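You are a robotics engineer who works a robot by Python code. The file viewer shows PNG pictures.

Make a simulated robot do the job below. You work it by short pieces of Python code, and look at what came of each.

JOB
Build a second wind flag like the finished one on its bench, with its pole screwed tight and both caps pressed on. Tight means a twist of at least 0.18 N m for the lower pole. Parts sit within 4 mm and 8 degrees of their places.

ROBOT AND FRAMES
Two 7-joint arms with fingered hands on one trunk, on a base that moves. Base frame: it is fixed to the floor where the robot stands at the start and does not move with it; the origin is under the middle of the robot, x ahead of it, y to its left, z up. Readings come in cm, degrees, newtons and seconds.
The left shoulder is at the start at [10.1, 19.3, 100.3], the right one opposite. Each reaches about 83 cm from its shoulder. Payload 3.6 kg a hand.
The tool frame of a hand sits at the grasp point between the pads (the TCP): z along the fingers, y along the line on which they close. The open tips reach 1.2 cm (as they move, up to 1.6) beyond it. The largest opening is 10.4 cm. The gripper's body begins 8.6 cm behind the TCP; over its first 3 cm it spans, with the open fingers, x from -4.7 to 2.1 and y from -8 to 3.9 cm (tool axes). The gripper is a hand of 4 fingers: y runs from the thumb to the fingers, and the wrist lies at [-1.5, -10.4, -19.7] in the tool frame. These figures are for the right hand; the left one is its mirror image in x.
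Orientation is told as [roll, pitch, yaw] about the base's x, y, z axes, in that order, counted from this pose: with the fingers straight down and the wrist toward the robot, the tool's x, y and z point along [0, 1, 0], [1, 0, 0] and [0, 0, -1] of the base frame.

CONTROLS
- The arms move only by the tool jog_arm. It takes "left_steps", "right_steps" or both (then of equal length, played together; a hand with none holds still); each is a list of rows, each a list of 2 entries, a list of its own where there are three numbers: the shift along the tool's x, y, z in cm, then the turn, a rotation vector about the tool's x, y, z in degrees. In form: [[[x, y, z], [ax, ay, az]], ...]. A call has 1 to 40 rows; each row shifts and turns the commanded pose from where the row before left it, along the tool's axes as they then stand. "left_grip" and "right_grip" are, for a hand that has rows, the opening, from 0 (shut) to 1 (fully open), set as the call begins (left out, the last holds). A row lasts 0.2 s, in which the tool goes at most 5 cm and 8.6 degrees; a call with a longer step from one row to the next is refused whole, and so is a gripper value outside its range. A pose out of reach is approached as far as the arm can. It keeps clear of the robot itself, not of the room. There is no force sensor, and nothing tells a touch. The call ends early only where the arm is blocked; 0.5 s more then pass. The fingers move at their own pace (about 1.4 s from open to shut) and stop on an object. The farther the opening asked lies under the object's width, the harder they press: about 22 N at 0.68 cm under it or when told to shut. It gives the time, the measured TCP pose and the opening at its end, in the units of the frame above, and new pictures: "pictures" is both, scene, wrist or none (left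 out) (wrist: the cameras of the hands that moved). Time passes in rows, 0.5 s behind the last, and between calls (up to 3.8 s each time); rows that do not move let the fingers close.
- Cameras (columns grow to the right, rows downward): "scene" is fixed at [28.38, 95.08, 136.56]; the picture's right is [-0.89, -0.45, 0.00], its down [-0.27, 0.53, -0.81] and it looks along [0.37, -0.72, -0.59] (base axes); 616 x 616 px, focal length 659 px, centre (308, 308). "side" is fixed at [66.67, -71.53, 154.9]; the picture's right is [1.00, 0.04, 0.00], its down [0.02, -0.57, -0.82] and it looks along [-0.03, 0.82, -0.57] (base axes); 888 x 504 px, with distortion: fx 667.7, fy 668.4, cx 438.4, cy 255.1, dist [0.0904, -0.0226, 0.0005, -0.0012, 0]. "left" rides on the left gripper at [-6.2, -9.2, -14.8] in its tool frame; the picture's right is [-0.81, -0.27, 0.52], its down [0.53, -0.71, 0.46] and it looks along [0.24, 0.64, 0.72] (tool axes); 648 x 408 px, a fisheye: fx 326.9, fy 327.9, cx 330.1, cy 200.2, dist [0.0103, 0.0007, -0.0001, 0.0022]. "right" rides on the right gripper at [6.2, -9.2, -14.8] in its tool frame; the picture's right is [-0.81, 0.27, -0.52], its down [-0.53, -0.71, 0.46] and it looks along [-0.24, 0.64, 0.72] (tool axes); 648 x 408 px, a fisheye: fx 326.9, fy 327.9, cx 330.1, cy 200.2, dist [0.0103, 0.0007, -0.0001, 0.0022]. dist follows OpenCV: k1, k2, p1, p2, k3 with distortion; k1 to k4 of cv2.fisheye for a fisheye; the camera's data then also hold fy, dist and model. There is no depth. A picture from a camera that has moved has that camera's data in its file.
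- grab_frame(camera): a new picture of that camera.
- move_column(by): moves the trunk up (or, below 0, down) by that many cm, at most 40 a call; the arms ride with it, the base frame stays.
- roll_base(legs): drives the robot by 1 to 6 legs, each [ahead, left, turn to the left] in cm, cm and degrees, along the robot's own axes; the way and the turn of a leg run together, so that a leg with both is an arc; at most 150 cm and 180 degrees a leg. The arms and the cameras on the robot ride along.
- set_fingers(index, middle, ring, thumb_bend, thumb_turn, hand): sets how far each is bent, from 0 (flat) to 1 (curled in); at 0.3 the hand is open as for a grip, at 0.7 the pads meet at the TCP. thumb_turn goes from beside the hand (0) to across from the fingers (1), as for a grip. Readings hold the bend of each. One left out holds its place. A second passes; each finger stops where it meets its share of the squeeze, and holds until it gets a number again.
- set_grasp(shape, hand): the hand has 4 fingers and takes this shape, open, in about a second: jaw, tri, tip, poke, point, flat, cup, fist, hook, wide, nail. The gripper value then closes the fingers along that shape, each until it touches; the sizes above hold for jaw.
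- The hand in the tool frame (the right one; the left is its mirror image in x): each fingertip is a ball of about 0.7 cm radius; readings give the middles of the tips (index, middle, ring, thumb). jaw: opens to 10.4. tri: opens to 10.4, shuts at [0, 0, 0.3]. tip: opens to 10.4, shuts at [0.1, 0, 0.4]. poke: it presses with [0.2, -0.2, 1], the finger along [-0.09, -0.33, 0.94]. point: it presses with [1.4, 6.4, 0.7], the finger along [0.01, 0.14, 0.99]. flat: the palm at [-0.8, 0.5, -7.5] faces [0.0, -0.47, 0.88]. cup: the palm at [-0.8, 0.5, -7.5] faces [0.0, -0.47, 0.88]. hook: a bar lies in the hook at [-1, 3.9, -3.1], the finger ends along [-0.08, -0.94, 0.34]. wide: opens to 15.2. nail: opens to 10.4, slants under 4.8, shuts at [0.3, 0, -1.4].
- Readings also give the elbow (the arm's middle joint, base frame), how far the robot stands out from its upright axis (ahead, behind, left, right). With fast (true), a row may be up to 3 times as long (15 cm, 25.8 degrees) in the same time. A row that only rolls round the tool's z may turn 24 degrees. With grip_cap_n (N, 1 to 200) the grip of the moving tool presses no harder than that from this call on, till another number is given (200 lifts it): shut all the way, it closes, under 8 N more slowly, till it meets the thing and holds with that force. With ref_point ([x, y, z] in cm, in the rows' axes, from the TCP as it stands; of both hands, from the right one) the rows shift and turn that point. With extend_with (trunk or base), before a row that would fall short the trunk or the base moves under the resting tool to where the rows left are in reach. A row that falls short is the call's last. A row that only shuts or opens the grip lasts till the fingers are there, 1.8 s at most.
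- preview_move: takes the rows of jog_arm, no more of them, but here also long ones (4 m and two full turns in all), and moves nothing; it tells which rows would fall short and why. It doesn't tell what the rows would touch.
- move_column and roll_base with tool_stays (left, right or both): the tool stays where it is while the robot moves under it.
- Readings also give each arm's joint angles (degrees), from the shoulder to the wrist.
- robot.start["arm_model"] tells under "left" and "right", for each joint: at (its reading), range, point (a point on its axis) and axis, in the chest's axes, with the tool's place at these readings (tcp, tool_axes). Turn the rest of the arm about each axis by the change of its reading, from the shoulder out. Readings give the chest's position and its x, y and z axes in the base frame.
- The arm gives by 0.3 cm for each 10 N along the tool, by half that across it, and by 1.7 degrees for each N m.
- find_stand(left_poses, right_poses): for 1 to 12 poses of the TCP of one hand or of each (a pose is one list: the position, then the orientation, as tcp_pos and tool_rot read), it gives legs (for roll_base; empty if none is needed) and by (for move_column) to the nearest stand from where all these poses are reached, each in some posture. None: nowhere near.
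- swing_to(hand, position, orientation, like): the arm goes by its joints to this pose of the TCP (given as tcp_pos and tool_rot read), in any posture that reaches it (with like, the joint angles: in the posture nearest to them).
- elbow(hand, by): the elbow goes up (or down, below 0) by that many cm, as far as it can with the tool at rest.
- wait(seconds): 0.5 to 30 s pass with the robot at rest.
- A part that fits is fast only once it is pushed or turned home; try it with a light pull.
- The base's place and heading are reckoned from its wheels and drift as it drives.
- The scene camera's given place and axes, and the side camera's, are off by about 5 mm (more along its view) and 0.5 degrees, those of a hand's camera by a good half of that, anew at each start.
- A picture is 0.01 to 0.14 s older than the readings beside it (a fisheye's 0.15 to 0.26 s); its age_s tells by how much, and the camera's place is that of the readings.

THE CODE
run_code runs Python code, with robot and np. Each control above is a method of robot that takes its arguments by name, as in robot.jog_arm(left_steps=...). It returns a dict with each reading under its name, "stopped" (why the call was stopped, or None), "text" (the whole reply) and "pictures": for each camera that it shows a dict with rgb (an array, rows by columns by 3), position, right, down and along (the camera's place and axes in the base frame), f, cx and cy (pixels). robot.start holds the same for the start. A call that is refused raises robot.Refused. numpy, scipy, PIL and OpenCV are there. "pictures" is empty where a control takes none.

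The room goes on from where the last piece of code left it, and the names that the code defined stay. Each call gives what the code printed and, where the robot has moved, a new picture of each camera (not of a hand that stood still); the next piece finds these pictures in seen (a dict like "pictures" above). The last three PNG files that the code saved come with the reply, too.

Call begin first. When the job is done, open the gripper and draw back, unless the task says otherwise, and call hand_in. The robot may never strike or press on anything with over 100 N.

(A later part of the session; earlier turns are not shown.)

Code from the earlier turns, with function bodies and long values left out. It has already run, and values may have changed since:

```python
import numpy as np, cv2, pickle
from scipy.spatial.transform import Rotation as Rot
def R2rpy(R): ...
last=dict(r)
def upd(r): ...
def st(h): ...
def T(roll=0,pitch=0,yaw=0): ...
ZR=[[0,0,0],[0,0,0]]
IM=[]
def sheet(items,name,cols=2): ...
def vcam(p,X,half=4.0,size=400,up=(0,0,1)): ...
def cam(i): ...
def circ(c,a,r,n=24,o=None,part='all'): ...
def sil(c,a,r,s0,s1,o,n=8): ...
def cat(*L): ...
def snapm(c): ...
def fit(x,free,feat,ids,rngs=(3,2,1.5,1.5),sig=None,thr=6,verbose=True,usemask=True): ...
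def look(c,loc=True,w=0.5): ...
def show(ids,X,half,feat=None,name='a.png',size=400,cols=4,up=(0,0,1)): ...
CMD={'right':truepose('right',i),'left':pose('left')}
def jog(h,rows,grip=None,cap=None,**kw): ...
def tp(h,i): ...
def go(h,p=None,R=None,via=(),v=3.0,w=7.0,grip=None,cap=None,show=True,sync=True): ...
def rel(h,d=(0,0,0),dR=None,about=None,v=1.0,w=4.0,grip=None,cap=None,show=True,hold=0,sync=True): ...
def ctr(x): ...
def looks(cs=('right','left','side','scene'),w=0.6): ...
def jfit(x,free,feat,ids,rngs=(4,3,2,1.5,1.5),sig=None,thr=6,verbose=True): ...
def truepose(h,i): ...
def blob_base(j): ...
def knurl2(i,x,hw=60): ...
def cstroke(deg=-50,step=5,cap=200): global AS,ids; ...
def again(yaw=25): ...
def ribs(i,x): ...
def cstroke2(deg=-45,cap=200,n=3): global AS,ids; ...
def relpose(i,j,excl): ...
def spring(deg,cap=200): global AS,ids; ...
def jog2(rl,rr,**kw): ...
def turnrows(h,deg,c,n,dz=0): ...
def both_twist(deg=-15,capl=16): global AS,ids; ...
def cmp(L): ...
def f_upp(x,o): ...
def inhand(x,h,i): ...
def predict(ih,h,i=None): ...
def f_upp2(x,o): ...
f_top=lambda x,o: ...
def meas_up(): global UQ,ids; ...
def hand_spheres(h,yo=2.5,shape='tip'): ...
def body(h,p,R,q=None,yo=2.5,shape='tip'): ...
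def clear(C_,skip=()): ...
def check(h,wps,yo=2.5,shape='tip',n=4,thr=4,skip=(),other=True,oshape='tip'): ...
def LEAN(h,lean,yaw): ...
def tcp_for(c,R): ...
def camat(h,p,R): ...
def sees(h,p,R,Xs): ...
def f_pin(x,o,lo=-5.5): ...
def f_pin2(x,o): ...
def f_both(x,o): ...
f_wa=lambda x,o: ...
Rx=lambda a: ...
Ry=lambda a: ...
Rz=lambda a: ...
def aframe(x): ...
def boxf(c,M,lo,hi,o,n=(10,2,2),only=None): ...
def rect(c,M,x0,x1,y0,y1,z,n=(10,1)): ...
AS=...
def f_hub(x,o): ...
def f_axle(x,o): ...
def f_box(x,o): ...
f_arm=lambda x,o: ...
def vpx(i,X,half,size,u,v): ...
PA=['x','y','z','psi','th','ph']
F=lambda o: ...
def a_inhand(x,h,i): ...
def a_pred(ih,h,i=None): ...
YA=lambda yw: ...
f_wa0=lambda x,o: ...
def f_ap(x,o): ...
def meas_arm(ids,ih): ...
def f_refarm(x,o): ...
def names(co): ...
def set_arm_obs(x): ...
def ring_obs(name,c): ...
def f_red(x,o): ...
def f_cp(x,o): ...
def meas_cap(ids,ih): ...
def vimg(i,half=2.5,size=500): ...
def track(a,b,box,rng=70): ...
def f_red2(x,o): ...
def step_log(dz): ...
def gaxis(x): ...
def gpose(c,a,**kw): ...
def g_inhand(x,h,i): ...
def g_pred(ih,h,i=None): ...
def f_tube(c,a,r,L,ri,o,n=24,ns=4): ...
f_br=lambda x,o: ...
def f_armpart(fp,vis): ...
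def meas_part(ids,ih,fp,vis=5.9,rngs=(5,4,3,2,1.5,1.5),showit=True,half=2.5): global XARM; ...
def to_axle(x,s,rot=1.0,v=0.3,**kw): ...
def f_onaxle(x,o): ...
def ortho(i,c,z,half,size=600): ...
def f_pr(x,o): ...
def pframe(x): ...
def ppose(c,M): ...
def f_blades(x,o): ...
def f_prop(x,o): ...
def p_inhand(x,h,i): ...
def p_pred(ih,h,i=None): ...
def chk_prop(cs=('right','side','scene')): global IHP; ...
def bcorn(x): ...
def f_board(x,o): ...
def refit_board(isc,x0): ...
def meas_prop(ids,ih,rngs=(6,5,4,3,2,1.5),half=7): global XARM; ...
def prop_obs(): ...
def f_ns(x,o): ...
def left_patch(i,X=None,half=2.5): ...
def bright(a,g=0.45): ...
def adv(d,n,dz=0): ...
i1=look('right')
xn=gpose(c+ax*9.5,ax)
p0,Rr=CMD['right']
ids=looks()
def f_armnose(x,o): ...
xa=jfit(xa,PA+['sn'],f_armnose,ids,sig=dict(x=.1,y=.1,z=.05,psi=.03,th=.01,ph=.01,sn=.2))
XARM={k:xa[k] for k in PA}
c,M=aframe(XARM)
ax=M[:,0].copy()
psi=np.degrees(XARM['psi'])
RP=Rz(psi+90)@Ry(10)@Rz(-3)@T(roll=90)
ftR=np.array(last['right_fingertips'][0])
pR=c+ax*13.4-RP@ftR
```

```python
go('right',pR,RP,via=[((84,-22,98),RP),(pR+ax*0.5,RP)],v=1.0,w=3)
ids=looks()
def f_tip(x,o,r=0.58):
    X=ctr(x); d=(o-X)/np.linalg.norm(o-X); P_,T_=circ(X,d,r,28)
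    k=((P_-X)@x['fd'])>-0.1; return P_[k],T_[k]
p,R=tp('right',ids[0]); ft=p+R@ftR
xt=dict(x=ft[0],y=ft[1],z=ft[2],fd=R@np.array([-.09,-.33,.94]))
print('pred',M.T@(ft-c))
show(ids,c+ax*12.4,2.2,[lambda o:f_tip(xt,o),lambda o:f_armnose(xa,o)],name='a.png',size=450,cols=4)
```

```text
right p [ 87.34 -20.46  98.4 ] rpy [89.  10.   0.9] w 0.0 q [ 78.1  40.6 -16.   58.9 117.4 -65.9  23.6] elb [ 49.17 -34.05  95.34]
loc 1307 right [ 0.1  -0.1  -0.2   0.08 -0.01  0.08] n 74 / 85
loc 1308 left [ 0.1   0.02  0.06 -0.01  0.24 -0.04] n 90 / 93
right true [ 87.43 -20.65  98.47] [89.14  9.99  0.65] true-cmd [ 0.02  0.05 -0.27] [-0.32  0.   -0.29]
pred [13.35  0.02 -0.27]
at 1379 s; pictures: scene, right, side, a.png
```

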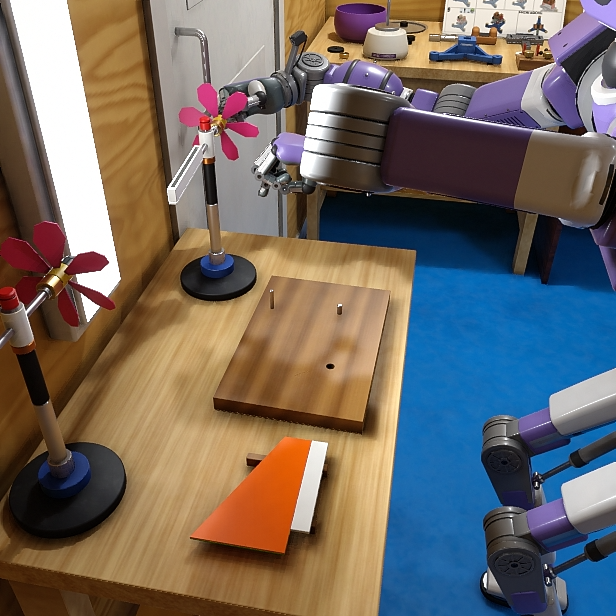

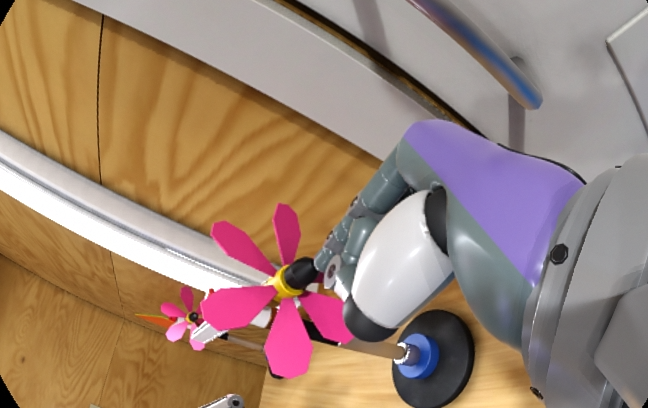

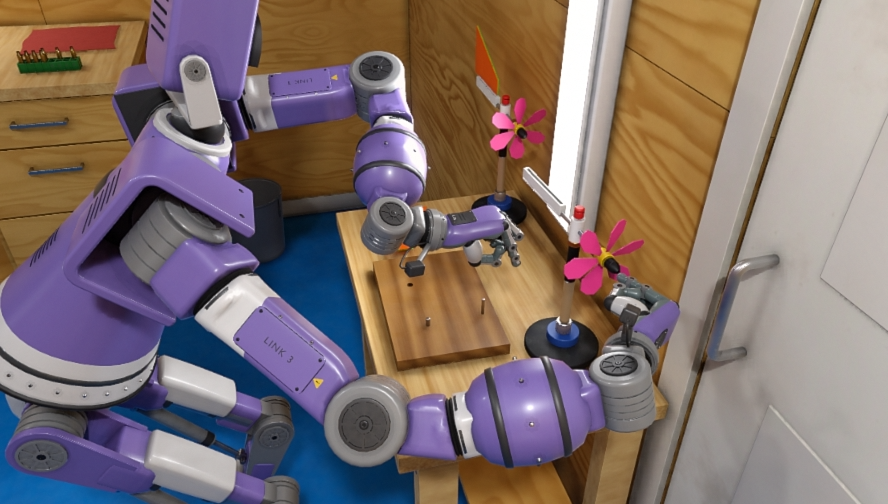

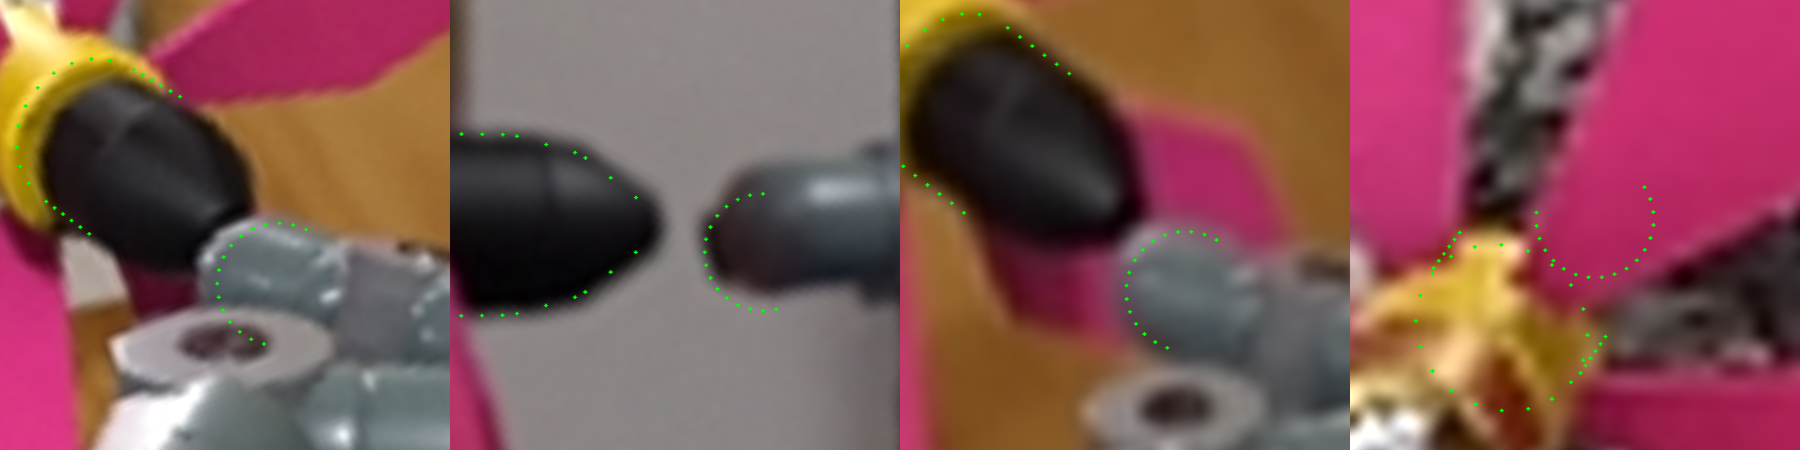

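```python
xt2=dict(xt); xt2['z']+=0.2; xt2['x']-=0.1; xt2['r']=0.62
ftp=lambda x,o:f_tip(x,o,x['r'])
xt2=fit(xt2,['x','y','z','r'],ftp,ids[:3],rngs=(3,2,1.5,1.5),sig=dict(x=.2,y=.2,z=.2,r=.03),usemask=False)
print('tip in arm frame',M.T@(ctr(xt2)-c),'in tool',R.T@(ctr(xt2)-p),last['right_fingertips'][0])
ntip=c+ax*12.08
show(ids[:3],c+ax*12.4,1.8,[lambda o:ftp(xt2,o),lambda o:circ(ntip,ax,0.25,16)],name='a.png',size=560,cols=3)
```

```text
{'x': 87.426, 'y': -20.331, 'z': 98.715, 'r': 0.586} sd [0.016, 0.025, 0.014, 0.014] med 0.26 n 34 / 47
tip in arm frame [13.28 -0.12 -0.14] in tool [ 0.24 -0.04  0.32] [0.14, 0.13, 0.26]
at 1379 s; pictures: a.png
```

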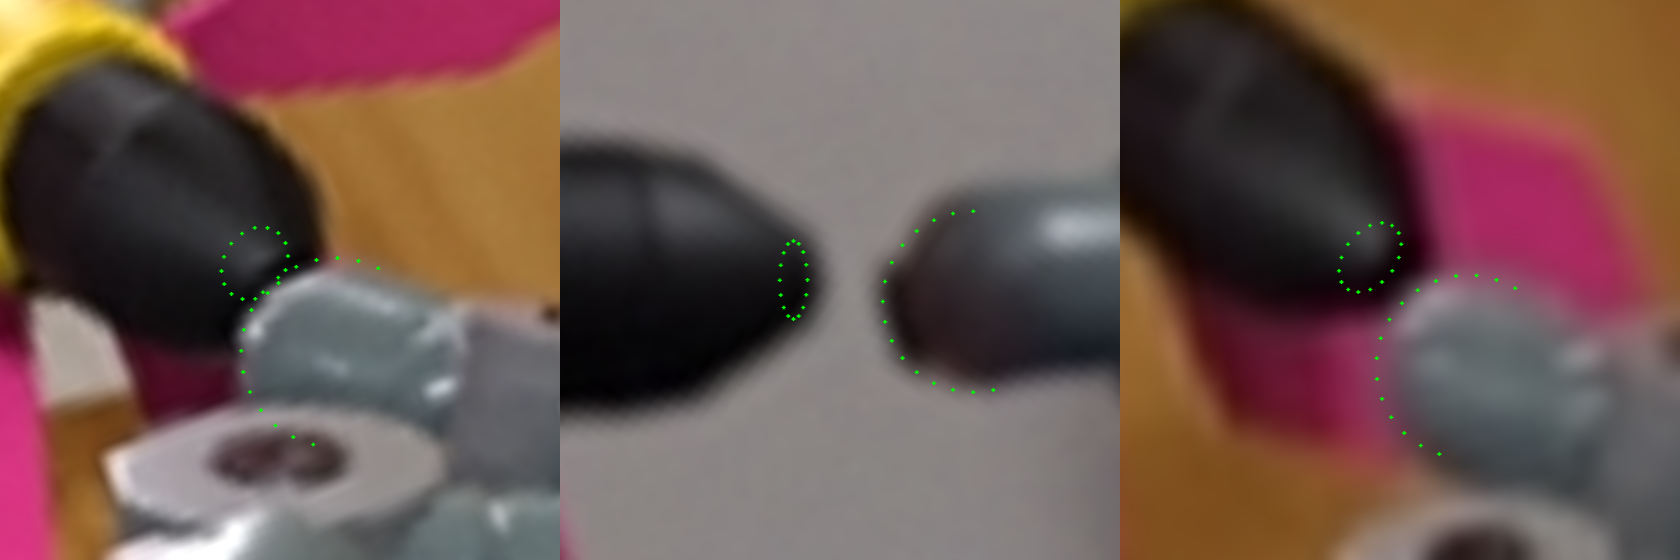

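```python
ftR=np.array([0.24,-0.04,0.32])
rel('right',M[:,1]*0.12+np.array([0,0,0.10]),v=0.3,show=False,sync=False)
a_=ax.copy(); a_[2]=0; a_/=np.linalg.norm(a_); tl=c-ax*19.05; psi=np.degrees(XARM['psi'])
RL_=Rz(psi+90)@Ry(60)@Rz(8)@T(roll=-90); ftL=np.array([-0.25,0.0,0.32]); print(RL_[:,2],R2rpy(RL_))
pL=tl-ax*1.8+M[:,2]*0.1-RL_@ftL; print(pL)
wl=[((74,-2,96),T(pitch=-30)),((74,8,100),Rz(5)@Ry(20)@T(roll=-40)),((76,13.5,100),RL_),((82,14.5,99.5),RL_),(pL,RL_)]
check('left',wl,yo=0.5,thr=5)
```

```text
[ 0.14 -0.98 -0.12] [-76.45  59.05  19.74]
[84.87 14.02 98.81]
[74. -2. 96.] q [ 134.   10. -105.  120.   31.  -99.  112.] err 0.00 {}
[ 74.   8. 100.] q [123.  48. -79. 112.  85. -63.  91.] err 0.01 {}
[ 76.   13.5 100. ] q [111.  64. -76. 114.  98. -44. 127.] err 0.01 {}
[82.  14.5 99.5] q [111.  56. -74.  99. 104. -47. 116.] err 0.00 {'tail': (1.7, 0), 'rp3': (3.4, 4), 'rp4': (3.4, 4)}
[84.87 14.02 98.81] q [110.  51. -74.  91. 105. -48. 112.] err 0.00 {'tail': (-0.1, 5), 'rp3': (3.2, 4), 'rp4': (3.2, 4), 'refaxle': (3.3, 4), 'rp5': (4.5, 4), 'rp2': (4.4, 21)}
at 1379 s; pictures: scene, side
```

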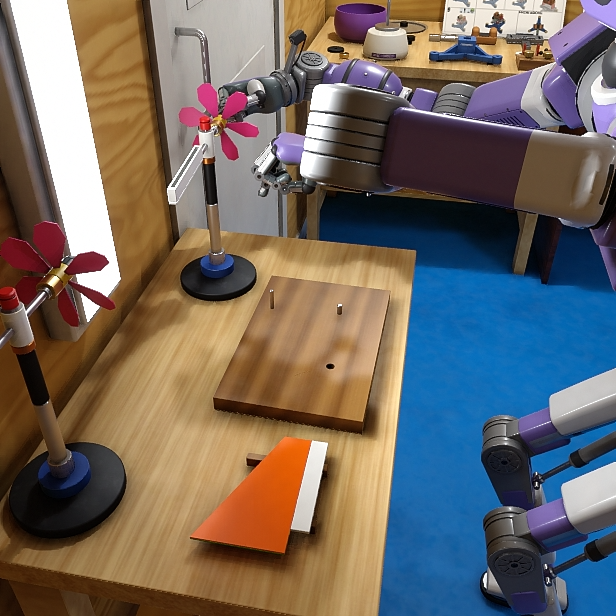

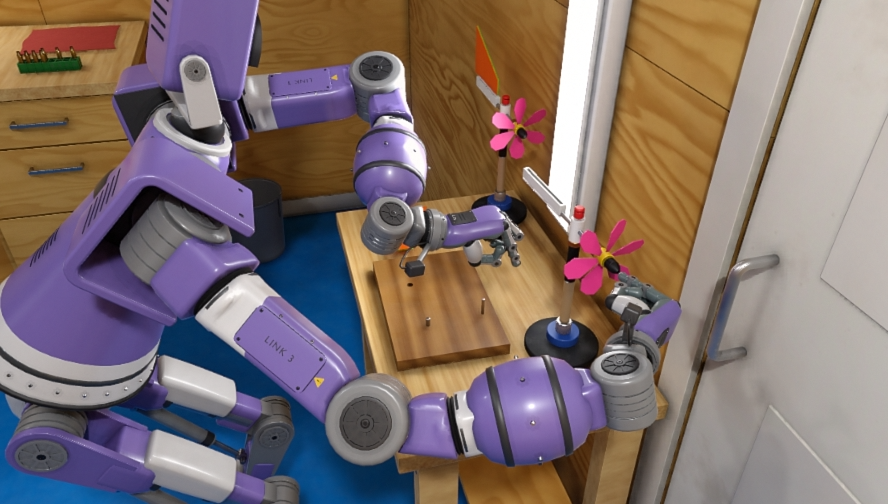

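```python
ilevel=ids
go('left',wl[2][0],wl[2][1],via=wl[:2],v=2.0,w=5)
go('left',wl[3][0],wl[3][1],v=1.0,w=5)
ids=looks()
tp('left',ids[1]); st('right')
```

```text
left p [75.87 13.88 99.65] rpy [-75.9  58.9  20.4] w 0.03 q [111.2  64.5 -76.5 114.3  98.2 -44.  126.2] elb [ 46.21  51.21 108.  ]
left p [82.01 14.98 99.16] rpy [-75.7  58.8  20.3] w 0.03 q [112.2  57.  -76.7  98.6 105.2 -46.7 114.7] elb [ 49.28  49.02 107.36]
loc 1311 right [ 0.08 -0.11 -0.08 -0.01 -0.06 -0.13] n 67 / 84
loc 1312 left [ 0.16  0.12  0.11 -0.43  0.27  0.04] n 71 / 86
left true [81.91 14.76 99.3 ] [-76.49  59.02  19.61] true-cmd [-0.09  0.26 -0.2 ] [-0.01 -0.03 -0.1 ]
right p [ 87.55 -20.51  98.61] rpy [89.  10.   0.8] w 0.0 q [ 78.7  40.8 -16.8  58.7 117.9 -65.7  23.7] elb [ 49.31 -34.33  95.69]
at 1389 s; pictures: scene, left, side
```

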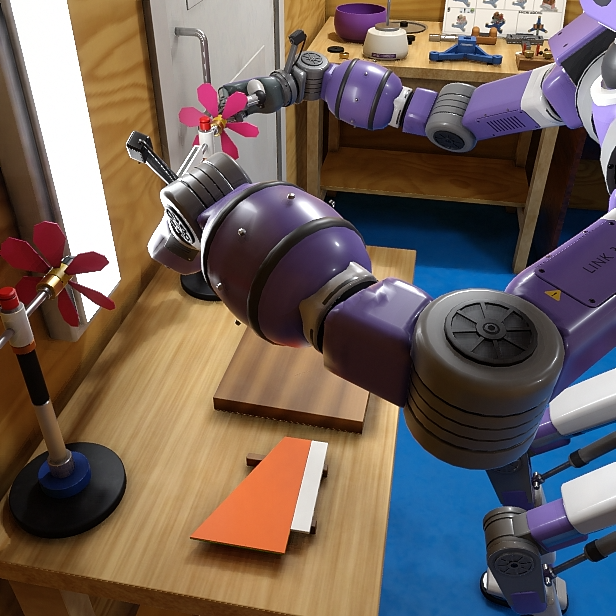

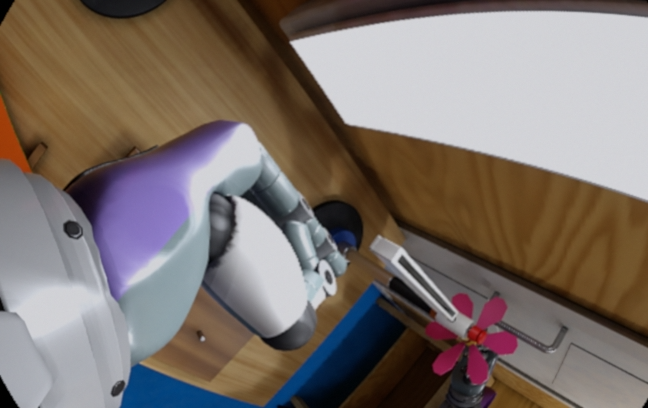

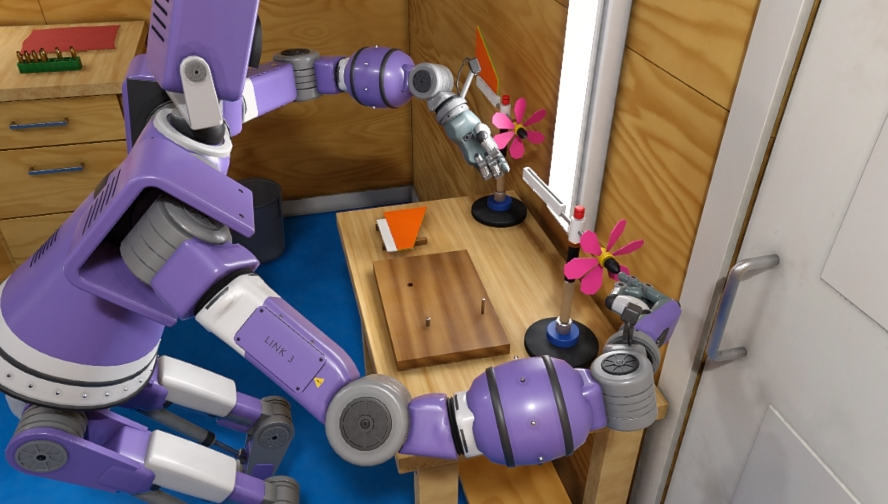

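```python
xa=jfit(xa,PA,f_armnose,ids,sig=dict(x=.1,y=.1,z=.05,psi=.03,th=.01,ph=.01))
XARM={k:xa[k] for k in PA}; c,M=aframe(XARM); ax=M[:,0].copy(); print(c,np.degrees(xa['psi']),np.degrees(xa['th']))
tl=c+ax*AS['b0']
pL=tl-ax*1.5+M[:,2]*0.15-RL_@ftL+np.array([0.05,-0.2,0.2]); print(pL)
go('left',pL,RL_,via=[(pL-ax*0.6,RL_)],v=0.8)
ids=looks()
xa=jfit(xa,PA,f_armnose,ids,sig=dict(x=.1,y=.1,z=.05,psi=.03,th=.01,ph=.01))
XARM={k:xa[k] for k in PA}; c,M=aframe(XARM); ax=M[:,0].copy(); tl=c+ax*AS['b0']
p,R=tp('left',ids[1]); ft=p+R@ftL; print('left tip',M.T@(ft-c))
xl=dict(x=ft[0],y=ft[1],z=ft[2],fd=R@np.array([.09,-.33,.94]),r=.59)
show(ids[1:],tl,2.5,[lambda o:ftp(xl,o),lambda o:f_box(xa,o)],name='a.png',size=560,cols=3)
```

```text
{'x': 86.615, 'y': -7.027, 'z': 98.817, 'psi': -1.499, 'th': -0.004, 'ph': -0.008} sd 0.026 med 0.23 n 902 / 1167
[86.62 -7.03 98.82] -85.86594863633927 -0.2492785812064295
[84.92 13.57 98.99]
left p [84.77 13.97 98.8 ] rpy [-75.8  58.8  20.2] w 0.03 q [111.9  51.5 -76.   90.9 105.7 -47.8 111.9] elb [ 51.41  46.93 106.72]
loc 1315 right [ 0.08 -0.1  -0.07 -0.01 -0.03 -0.13] n 64 / 85
loc 1316 left [ 0.15  0.16  0.19 -0.5   0.23  0.03] n 72 / 79
{'x': 86.619, 'y': -7.042, 'z': 98.816, 'psi': -1.5, 'th': -0.004, 'ph': 0.0} sd 0.025 med 0.25 n 863 / 1124
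left true [84.82 13.87 98.9 ] [-76.7   59.05  19.35] true-cmd [-0.1   0.3  -0.09] [-0.12 -0.04 -0.17]
left tip [-20.67  -0.07   0.25]
at 1391 s; pictures: scene, left, side, a.png
```

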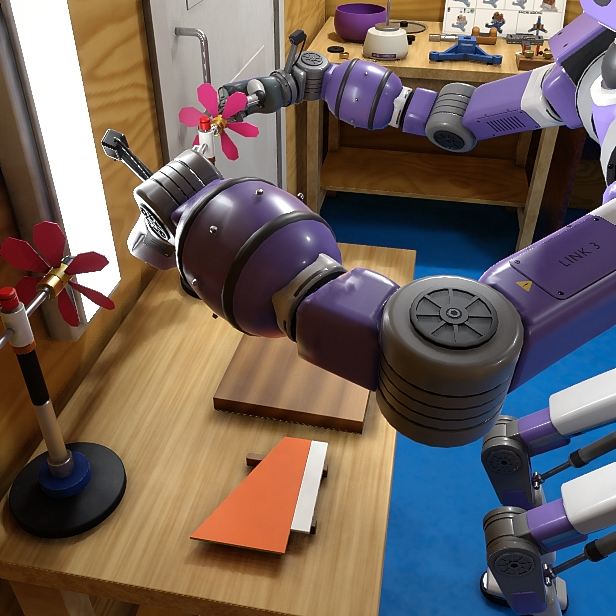

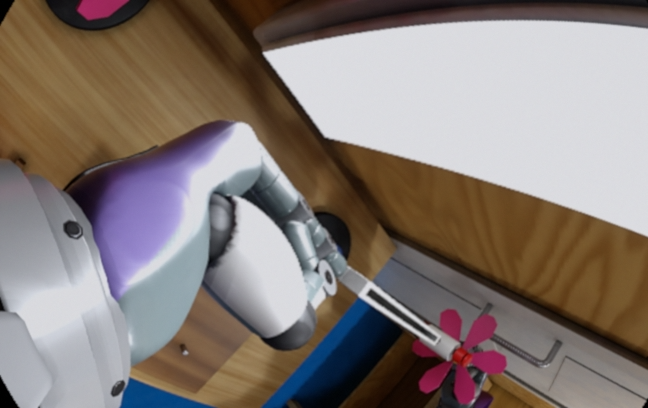

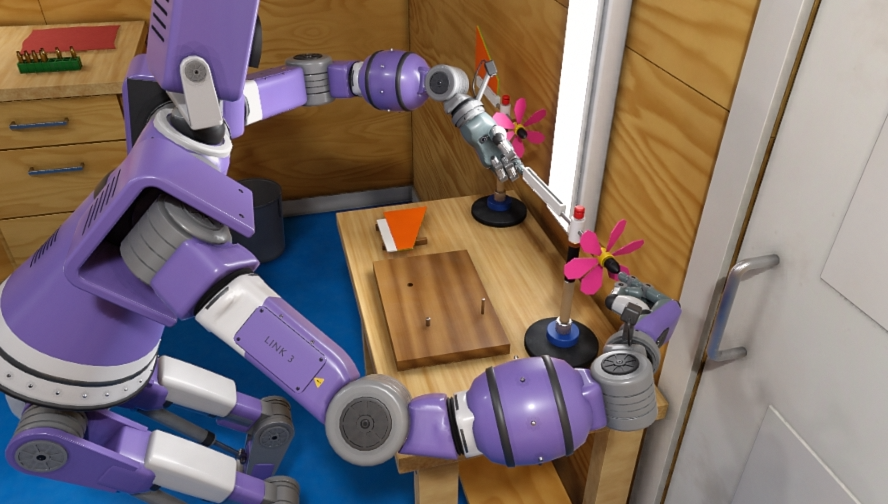

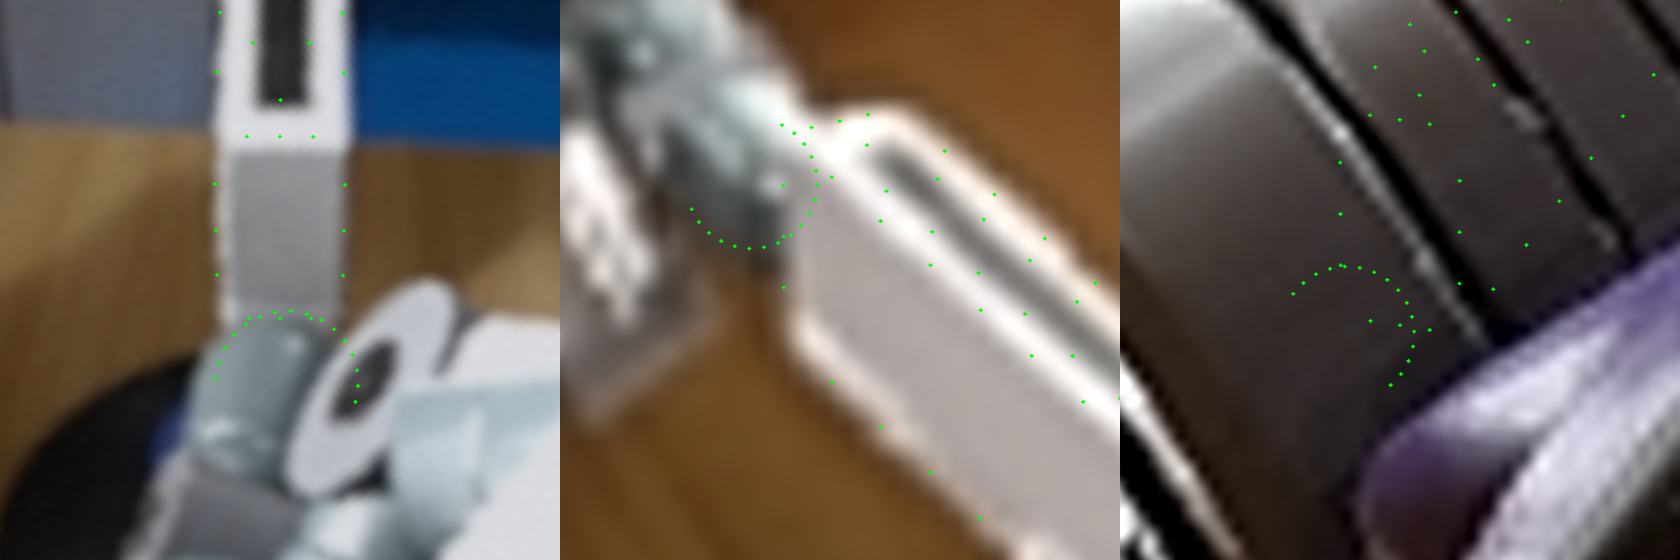

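```python
CAPX=c+np.array([0,0,2.5])
iS0=ids[2]; S0=vcam(cam(iS0),CAPX,2.5,500)['rgb']; c0_,M0_=c.copy(),M.copy()
def both(dl,dr,step=0.12,hold=1):
    n=max(1,int(np.ceil(max(np.linalg.norm(dl),np.linalg.norm(dr))/step)))
    rl=[[(CMD['left'][1].T@np.array(dl)/n).tolist(),[0,0,0]]]*n+[ZR]*hold
    rr=[[(CMD['right'][1].T@np.array(dr)/n).tolist(),[0,0,0]]]*n+[ZR]*hold
    r=jog2(rl,rr)
    if r['stopped']: print('STOP',r['stopped'])
    return r
def status(name='a.png'):
    ids=looks(('right','left','side'),w=0.5)
    IM[ids[2]]['e']=IM[iS0]['e']; t=track(S0,vcam(cam(ids[2]),CAPX,2.5,500)['rgb'],(170,120,330,380),rng=60)
    out=[]
    for h,i,f in (('right',ids[0],ftR),('left',ids[1],ftL)):
        p,R=truepose(h,i); q=M0_.T@(p+R@f-c0_); lag=M0_.T@(p-CMD[h][0])
        print(h,'tip',q,'lag',lag,'rot',np.degrees(Rot.from_matrix(R@CMD[h][1].T).as_rotvec()),'read',last[h+'_fingertips'][0])
    print('hub shift in side view',t)
    sheet([vcam(cam(ids[0]),c0_+M0_[:,0]*11.8,2.5,420)['rgb'],vcam(cam(ids[2]),c0_+M0_[:,0]*11.8,2.5,420)['rgb'],vcam(cam(ids[1]),c0_-M0_[:,0]*19,2.5,420)['rgb'],vcam(cam(ids[2]),c0_-M0_[:,0]*19,2.5,420)['rgb']],name,4)
    return ids
both(ax*0.8,-ax*0.38,step=0.2)
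ids=status()
```

```text
loc 1319 right [ 0.   -0.05 -0.1   0.13 -0.09  0.14] n 83 / 91
loc 1320 left [ 0.07  0.19  0.2  -0.45  0.11  0.06] n 69 / 77
right tip [13.    0.03  0.  ] lag [ 0.02  0.08 -0.21] rot [-0.29 -0.02 -0.29] read [0.14, 0.13, 0.26]
left tip [-19.86  -0.09   0.2 ] lag [-0.3  -0.1  -0.15] rot [-0.03 -0.05 -0.16] read [-0.27, 0.06, 0.3]
hub shift in side view [ 0. -0.]
at 1393 s; pictures: scene, right, left, side, a.png
```

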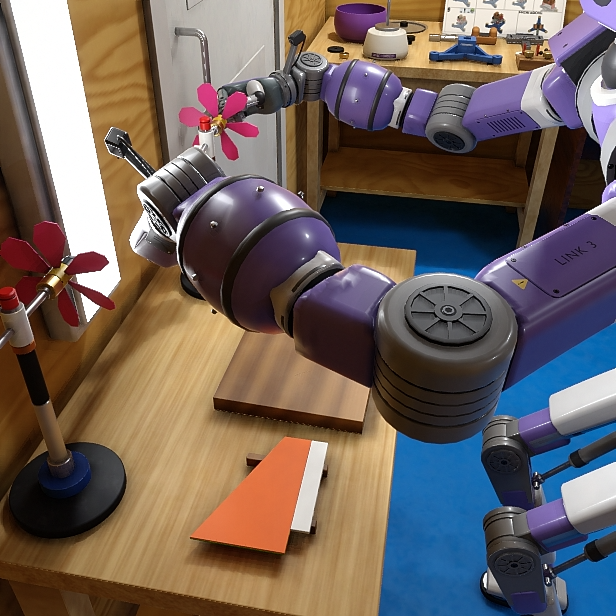

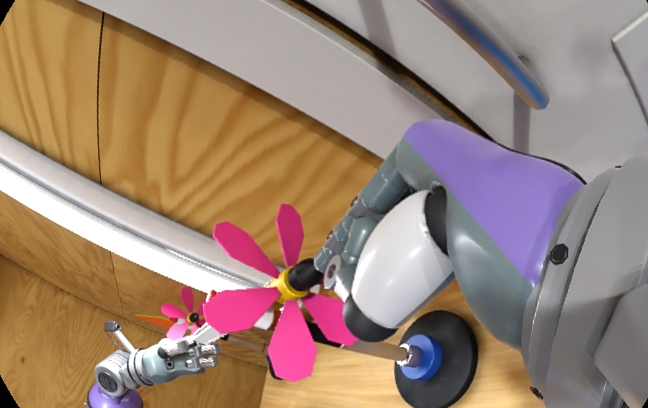

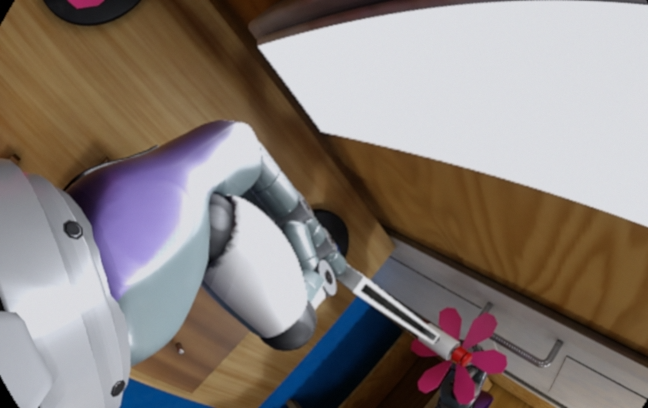

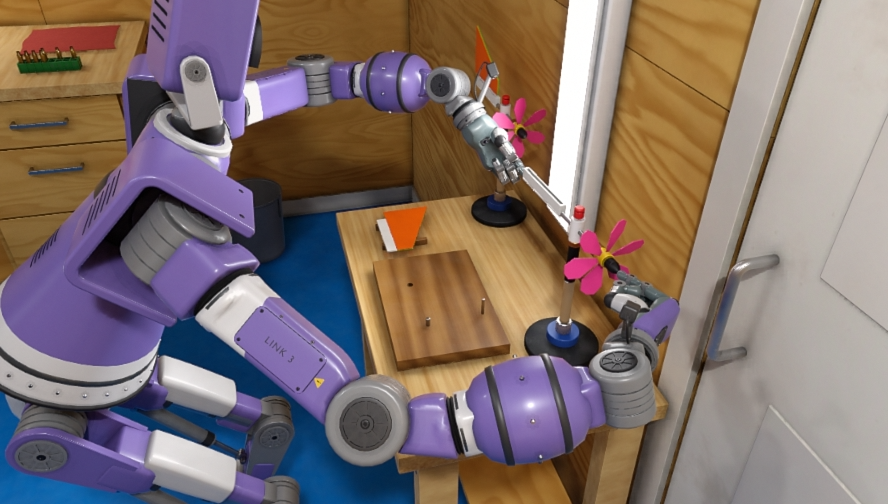

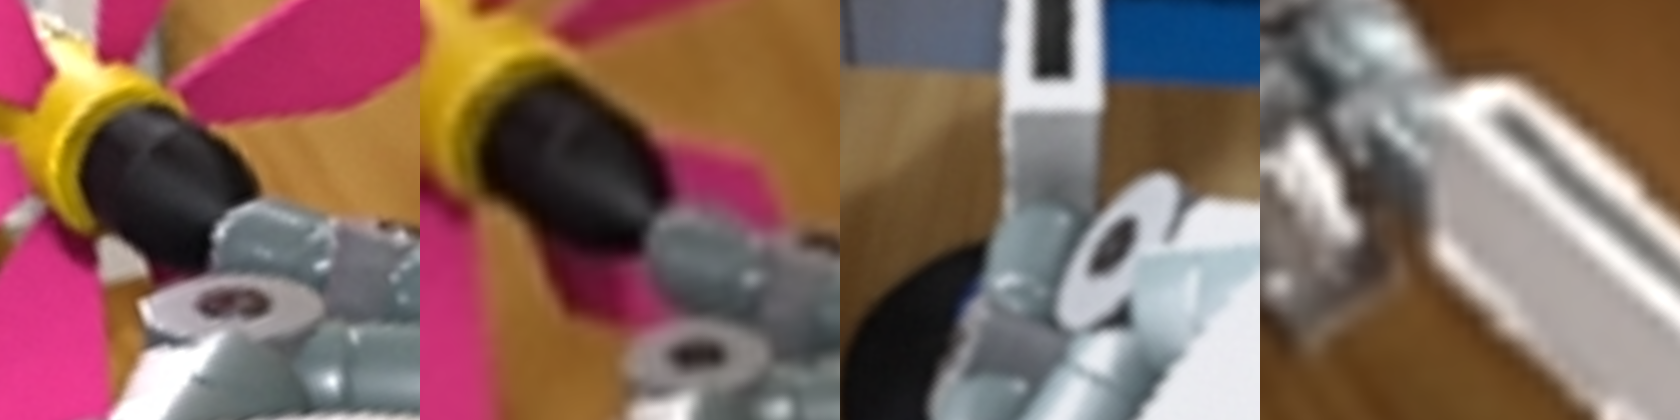

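```python
both(ax*0.25,-ax*0.25,step=0.1)
ids=status('b.png')
both(ax*0.3,-ax*0.3,step=0.1)
ids=status()
```

```text
loc 1322 right [ 0.09 -0.1  -0.17  0.08 -0.03  0.01] n 80 / 93
loc 1323 left [ 0.12  0.1   0.18 -0.46  0.14  0.06] n 68 / 75
right tip [12.82  0.02  0.06] lag [ 0.09  0.07 -0.16] rot [-0.34 -0.08 -0.22] read [0.14, 0.13, 0.26]
left tip [-19.72  -0.06   0.2 ] lag [-0.41 -0.07 -0.14] rot [ 0.02 -0.07 -0.09] read [-0.17, -0.04, 0.26]
hub shift in side view [-0.01 -0.01]
loc 1325 right [ 0.05 -0.07 -0.17 -0.01 -0.11  0.1 ] n 81 / 88
loc 1326 left [ 0.05  0.16  0.22 -0.41  0.13  0.  ] n 68 / 75
right tip [12.74  0.03  0.07] lag [ 0.3   0.07 -0.14] rot [-0.38 -0.18 -0.43] read [0.14, -0.03, 0.23]
left tip [-19.69   0.1    0.25] lag [-0.68  0.09 -0.09] rot [0.09 0.05 0.23] read [-0.26, 0.16, 0.34]
hub shift in side view [-0.01 -0.01]
at 1396 s; pictures: scene, side, b.png, a.png
```

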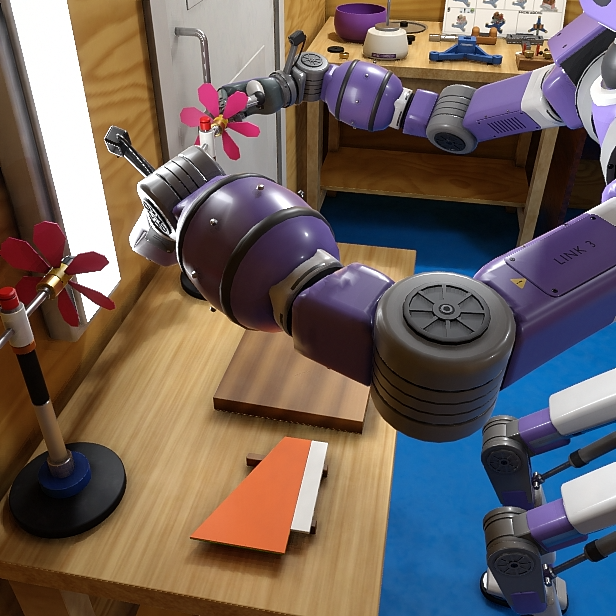

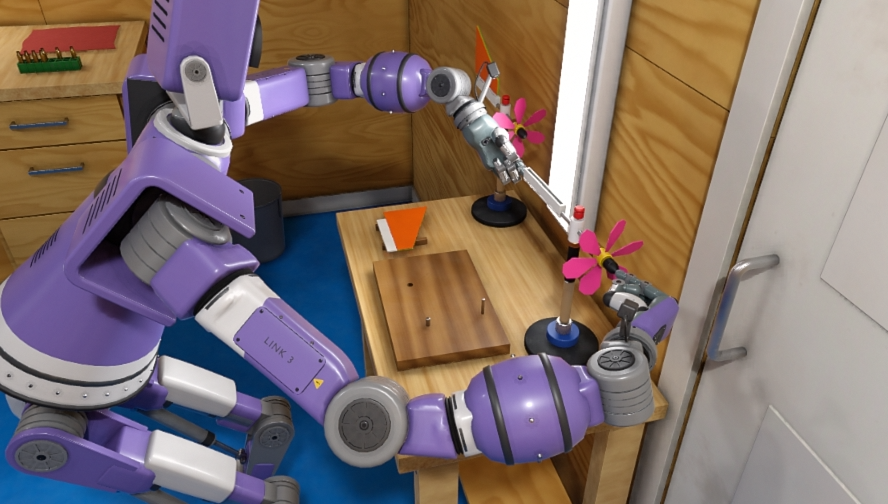

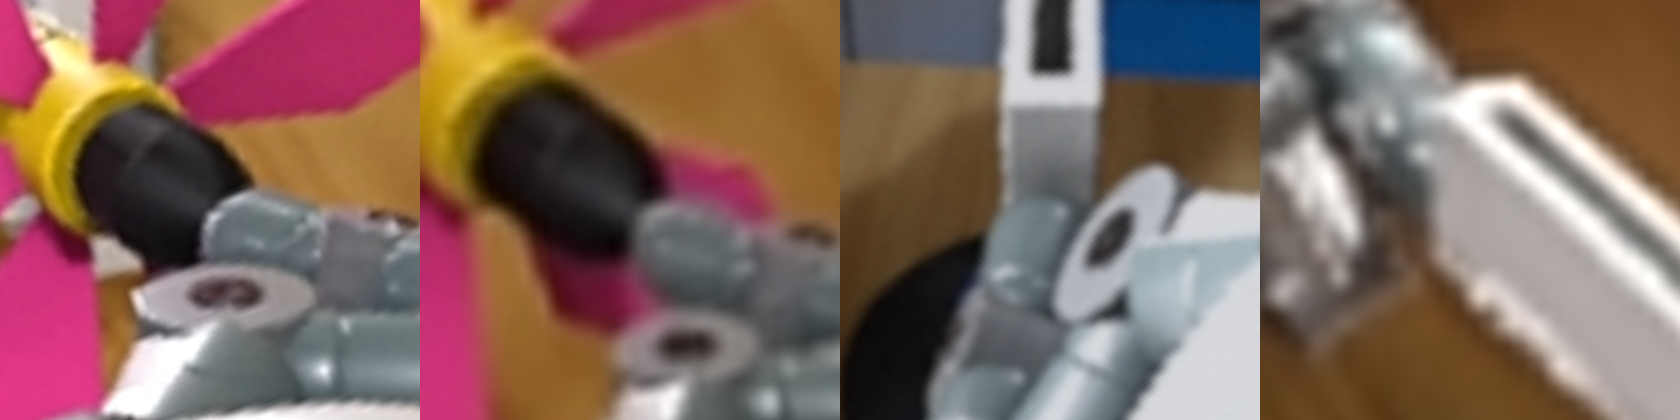

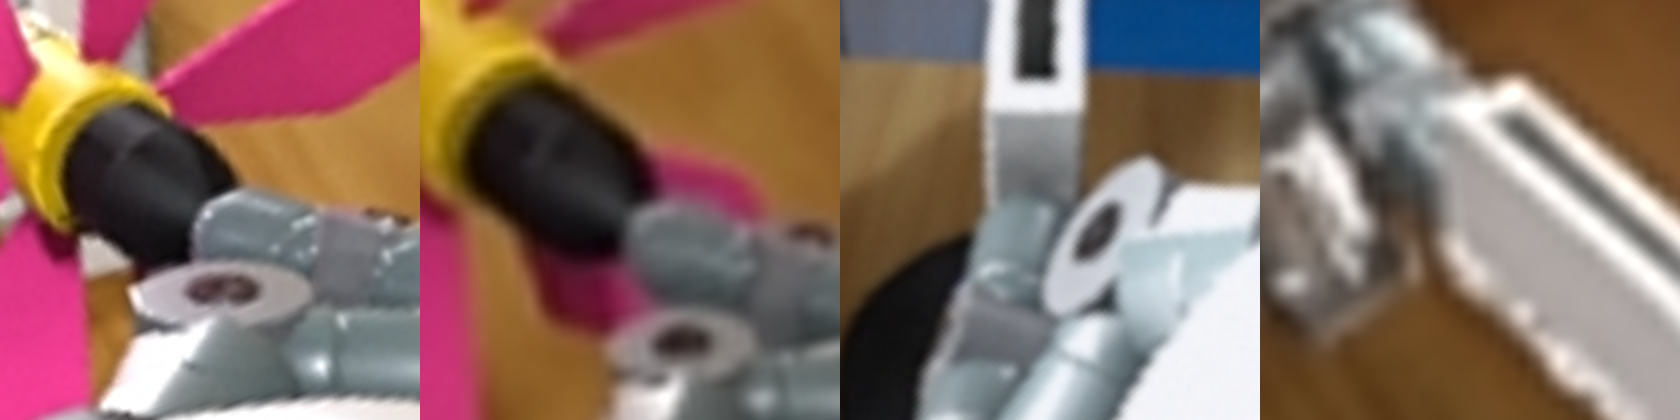

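```python
lat=M0_[:,1]
both(ax*0.3-lat*0.15,-ax*0.33+lat*0.05,step=0.1)
ids=status('b.png')
both(ax*0.3-lat*0.08,-ax*0.33+lat*0.03,step=0.1)
ids=status()
```

```text
loc 1328 right [ 0.02 -0.07 -0.07 -0.16 -0.16 -0.15] n 71 / 85
loc 1329 left [ 0.19  0.1   0.02 -0.38  0.24  0.  ] n 69 / 75
right tip [12.57  0.23  0.15] lag [ 0.46  0.23 -0.06] rot [-0.45 -0.19 -0.34] read [0.17, -0.01, 0.19]
left tip [-19.74   0.06   0.13] lag [-1.03  0.2  -0.21] rot [0.11 0.03 0.45] read [-0.22, 0.17, 0.31]
hub shift in side view [-0.07 -0.03]
loc 1331 right [ 0.11 -0.04 -0.01  0.1   0.11  0.09] n 42 / 67
loc 1332 left [ 0.1   0.15  0.14 -0.48  0.18 -0.16] n 54 / 74
right tip [12.37  0.22 -0.18] lag [ 0.59  0.18 -0.4 ] rot [-0.54  0.06 -0.51] read [0.42, -0.72, -0.15]
left tip [-19.5    0.03  -0.02] lag [-1.09  0.25 -0.36] rot [-0.05  0.23  0.45] read [-0.39, -0.74, 0.03]
hub shift in side view [-0.25 -0.19]
at 1400 s; pictures: scene, right, left, side, b.png, a.png
```

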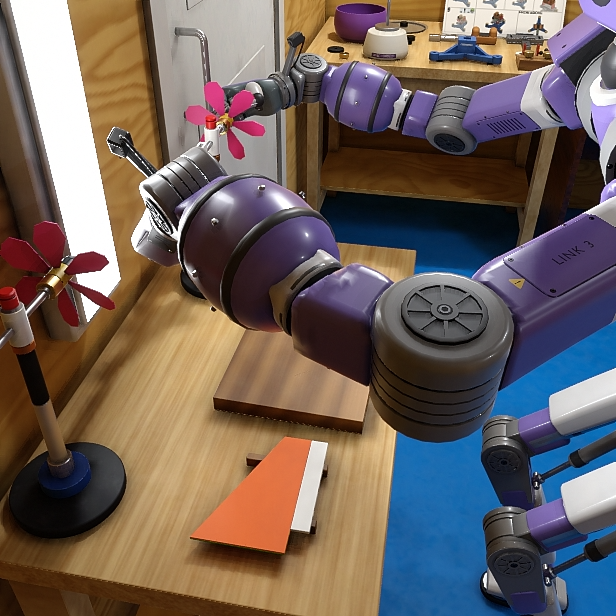

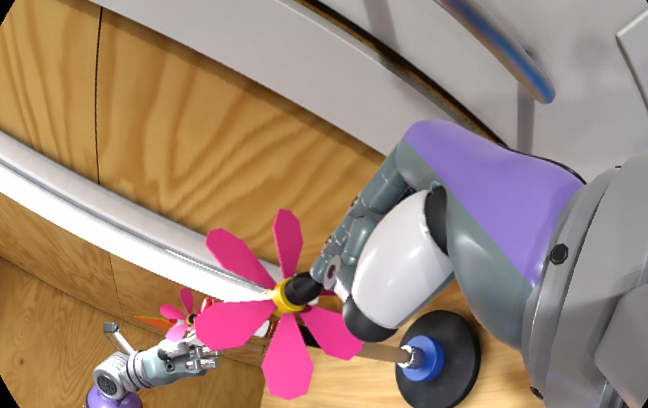

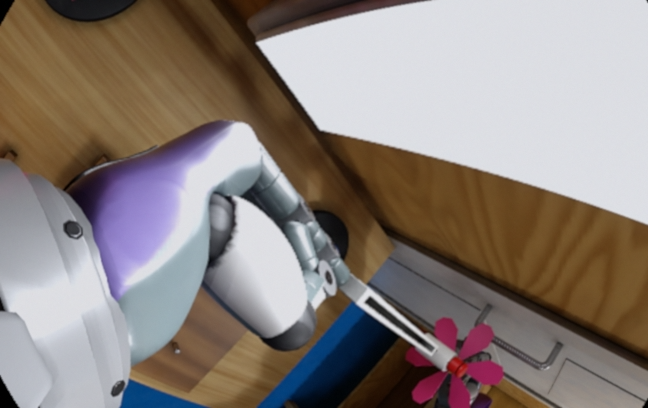

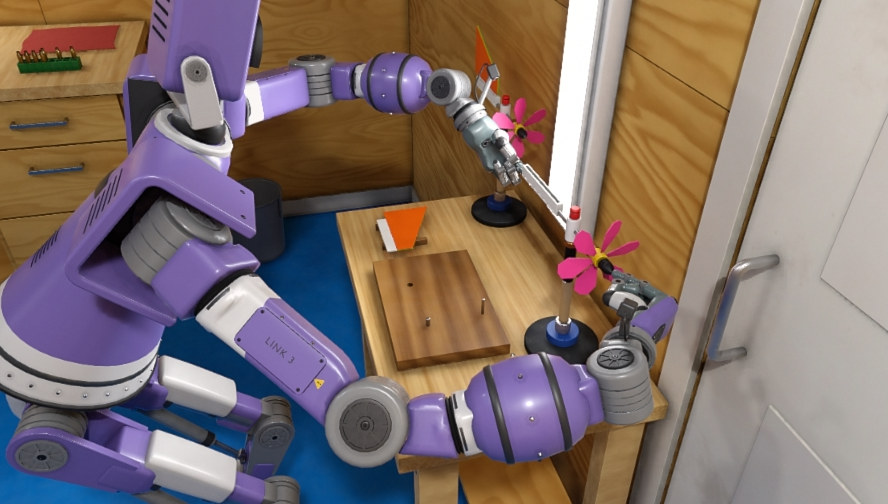

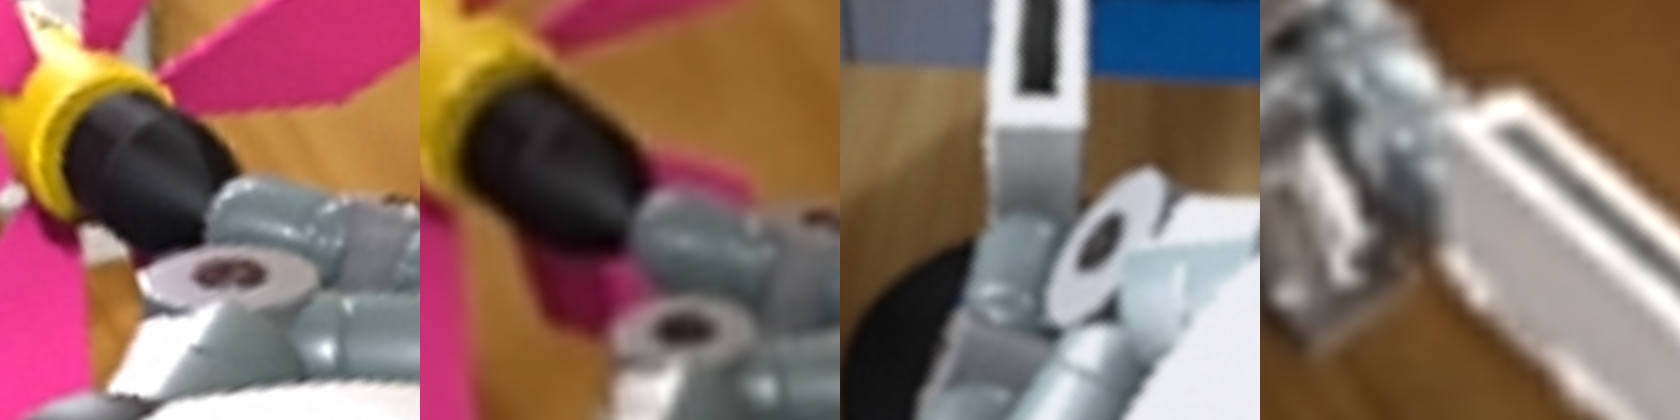

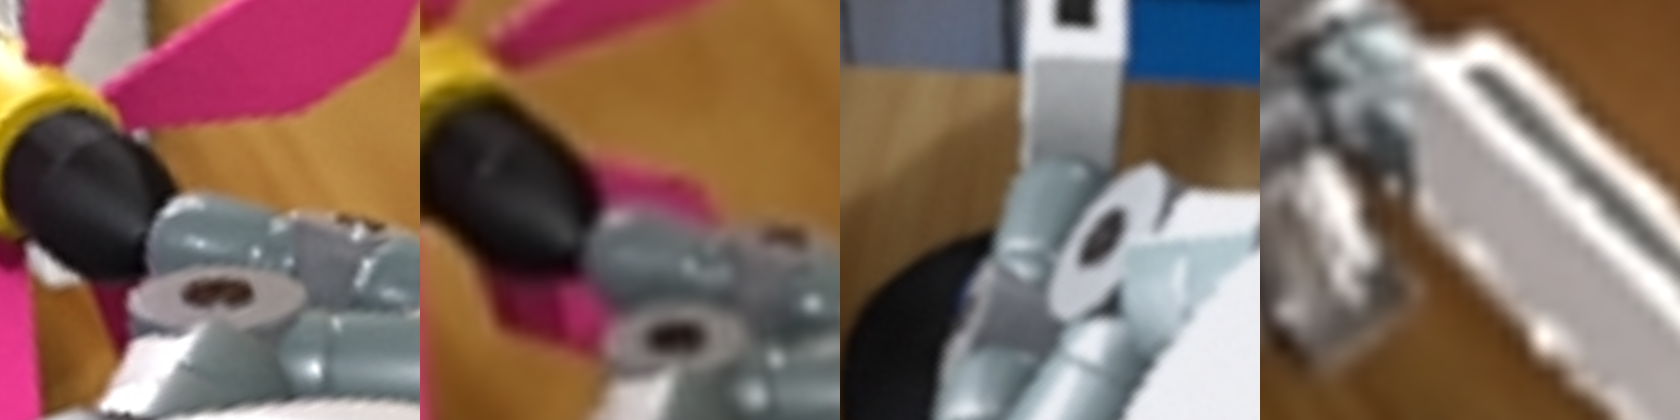

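```python
both(-ax*0.6+lat*0.15,ax*0.66-lat*0.05,step=0.06)
ids=status('b.png')
both(-ax*0.6+lat*0.08,ax*0.6-lat*0.03,step=0.06)
both(-ax*0.5,ax*0.5,step=0.15)
ids=status()
```

```text
loc 1334 right [ 0.1  -0.1  -0.2  -0.05  0.06 -0.15] n 66 / 71
loc 1335 left [ 0.09  0.2   0.16 -0.49  0.19 -0.08] n 63 / 71
right tip [12.5   0.03  0.01] lag [ 0.06  0.05 -0.2 ] rot [-0.54 -0.12 -0.05] read [0.17, 0.0, 0.33]
left tip [-19.35  -0.21   0.29] lag [-0.34 -0.14 -0.06] rot [-0.05 -0.04 -0.08] read [-0.2, 0.14, 0.38]
hub shift in side view [-0.06  0.01]
loc 1337 right [ 0.07 -0.09 -0.14  0.13  0.19 -0.09] n 58 / 62
loc 1338 left [ 0.14  0.11  0.1  -0.41  0.21  0.04] n 72 / 79
right tip [13.51 -0.01  0.08] lag [-0.03  0.04 -0.14] rot [-0.61 -0.09 -0.28] read [0.17, 0.0, 0.33]
left tip [-20.31  -0.15   0.28] lag [-0.21 -0.17 -0.06] rot [-0.02 -0.08 -0.11] read [-0.2, 0.14, 0.38]
hub shift in side view [-0.06  0.01]
at 1407 s; pictures: scene, right, left, side, b.png, a.png
```

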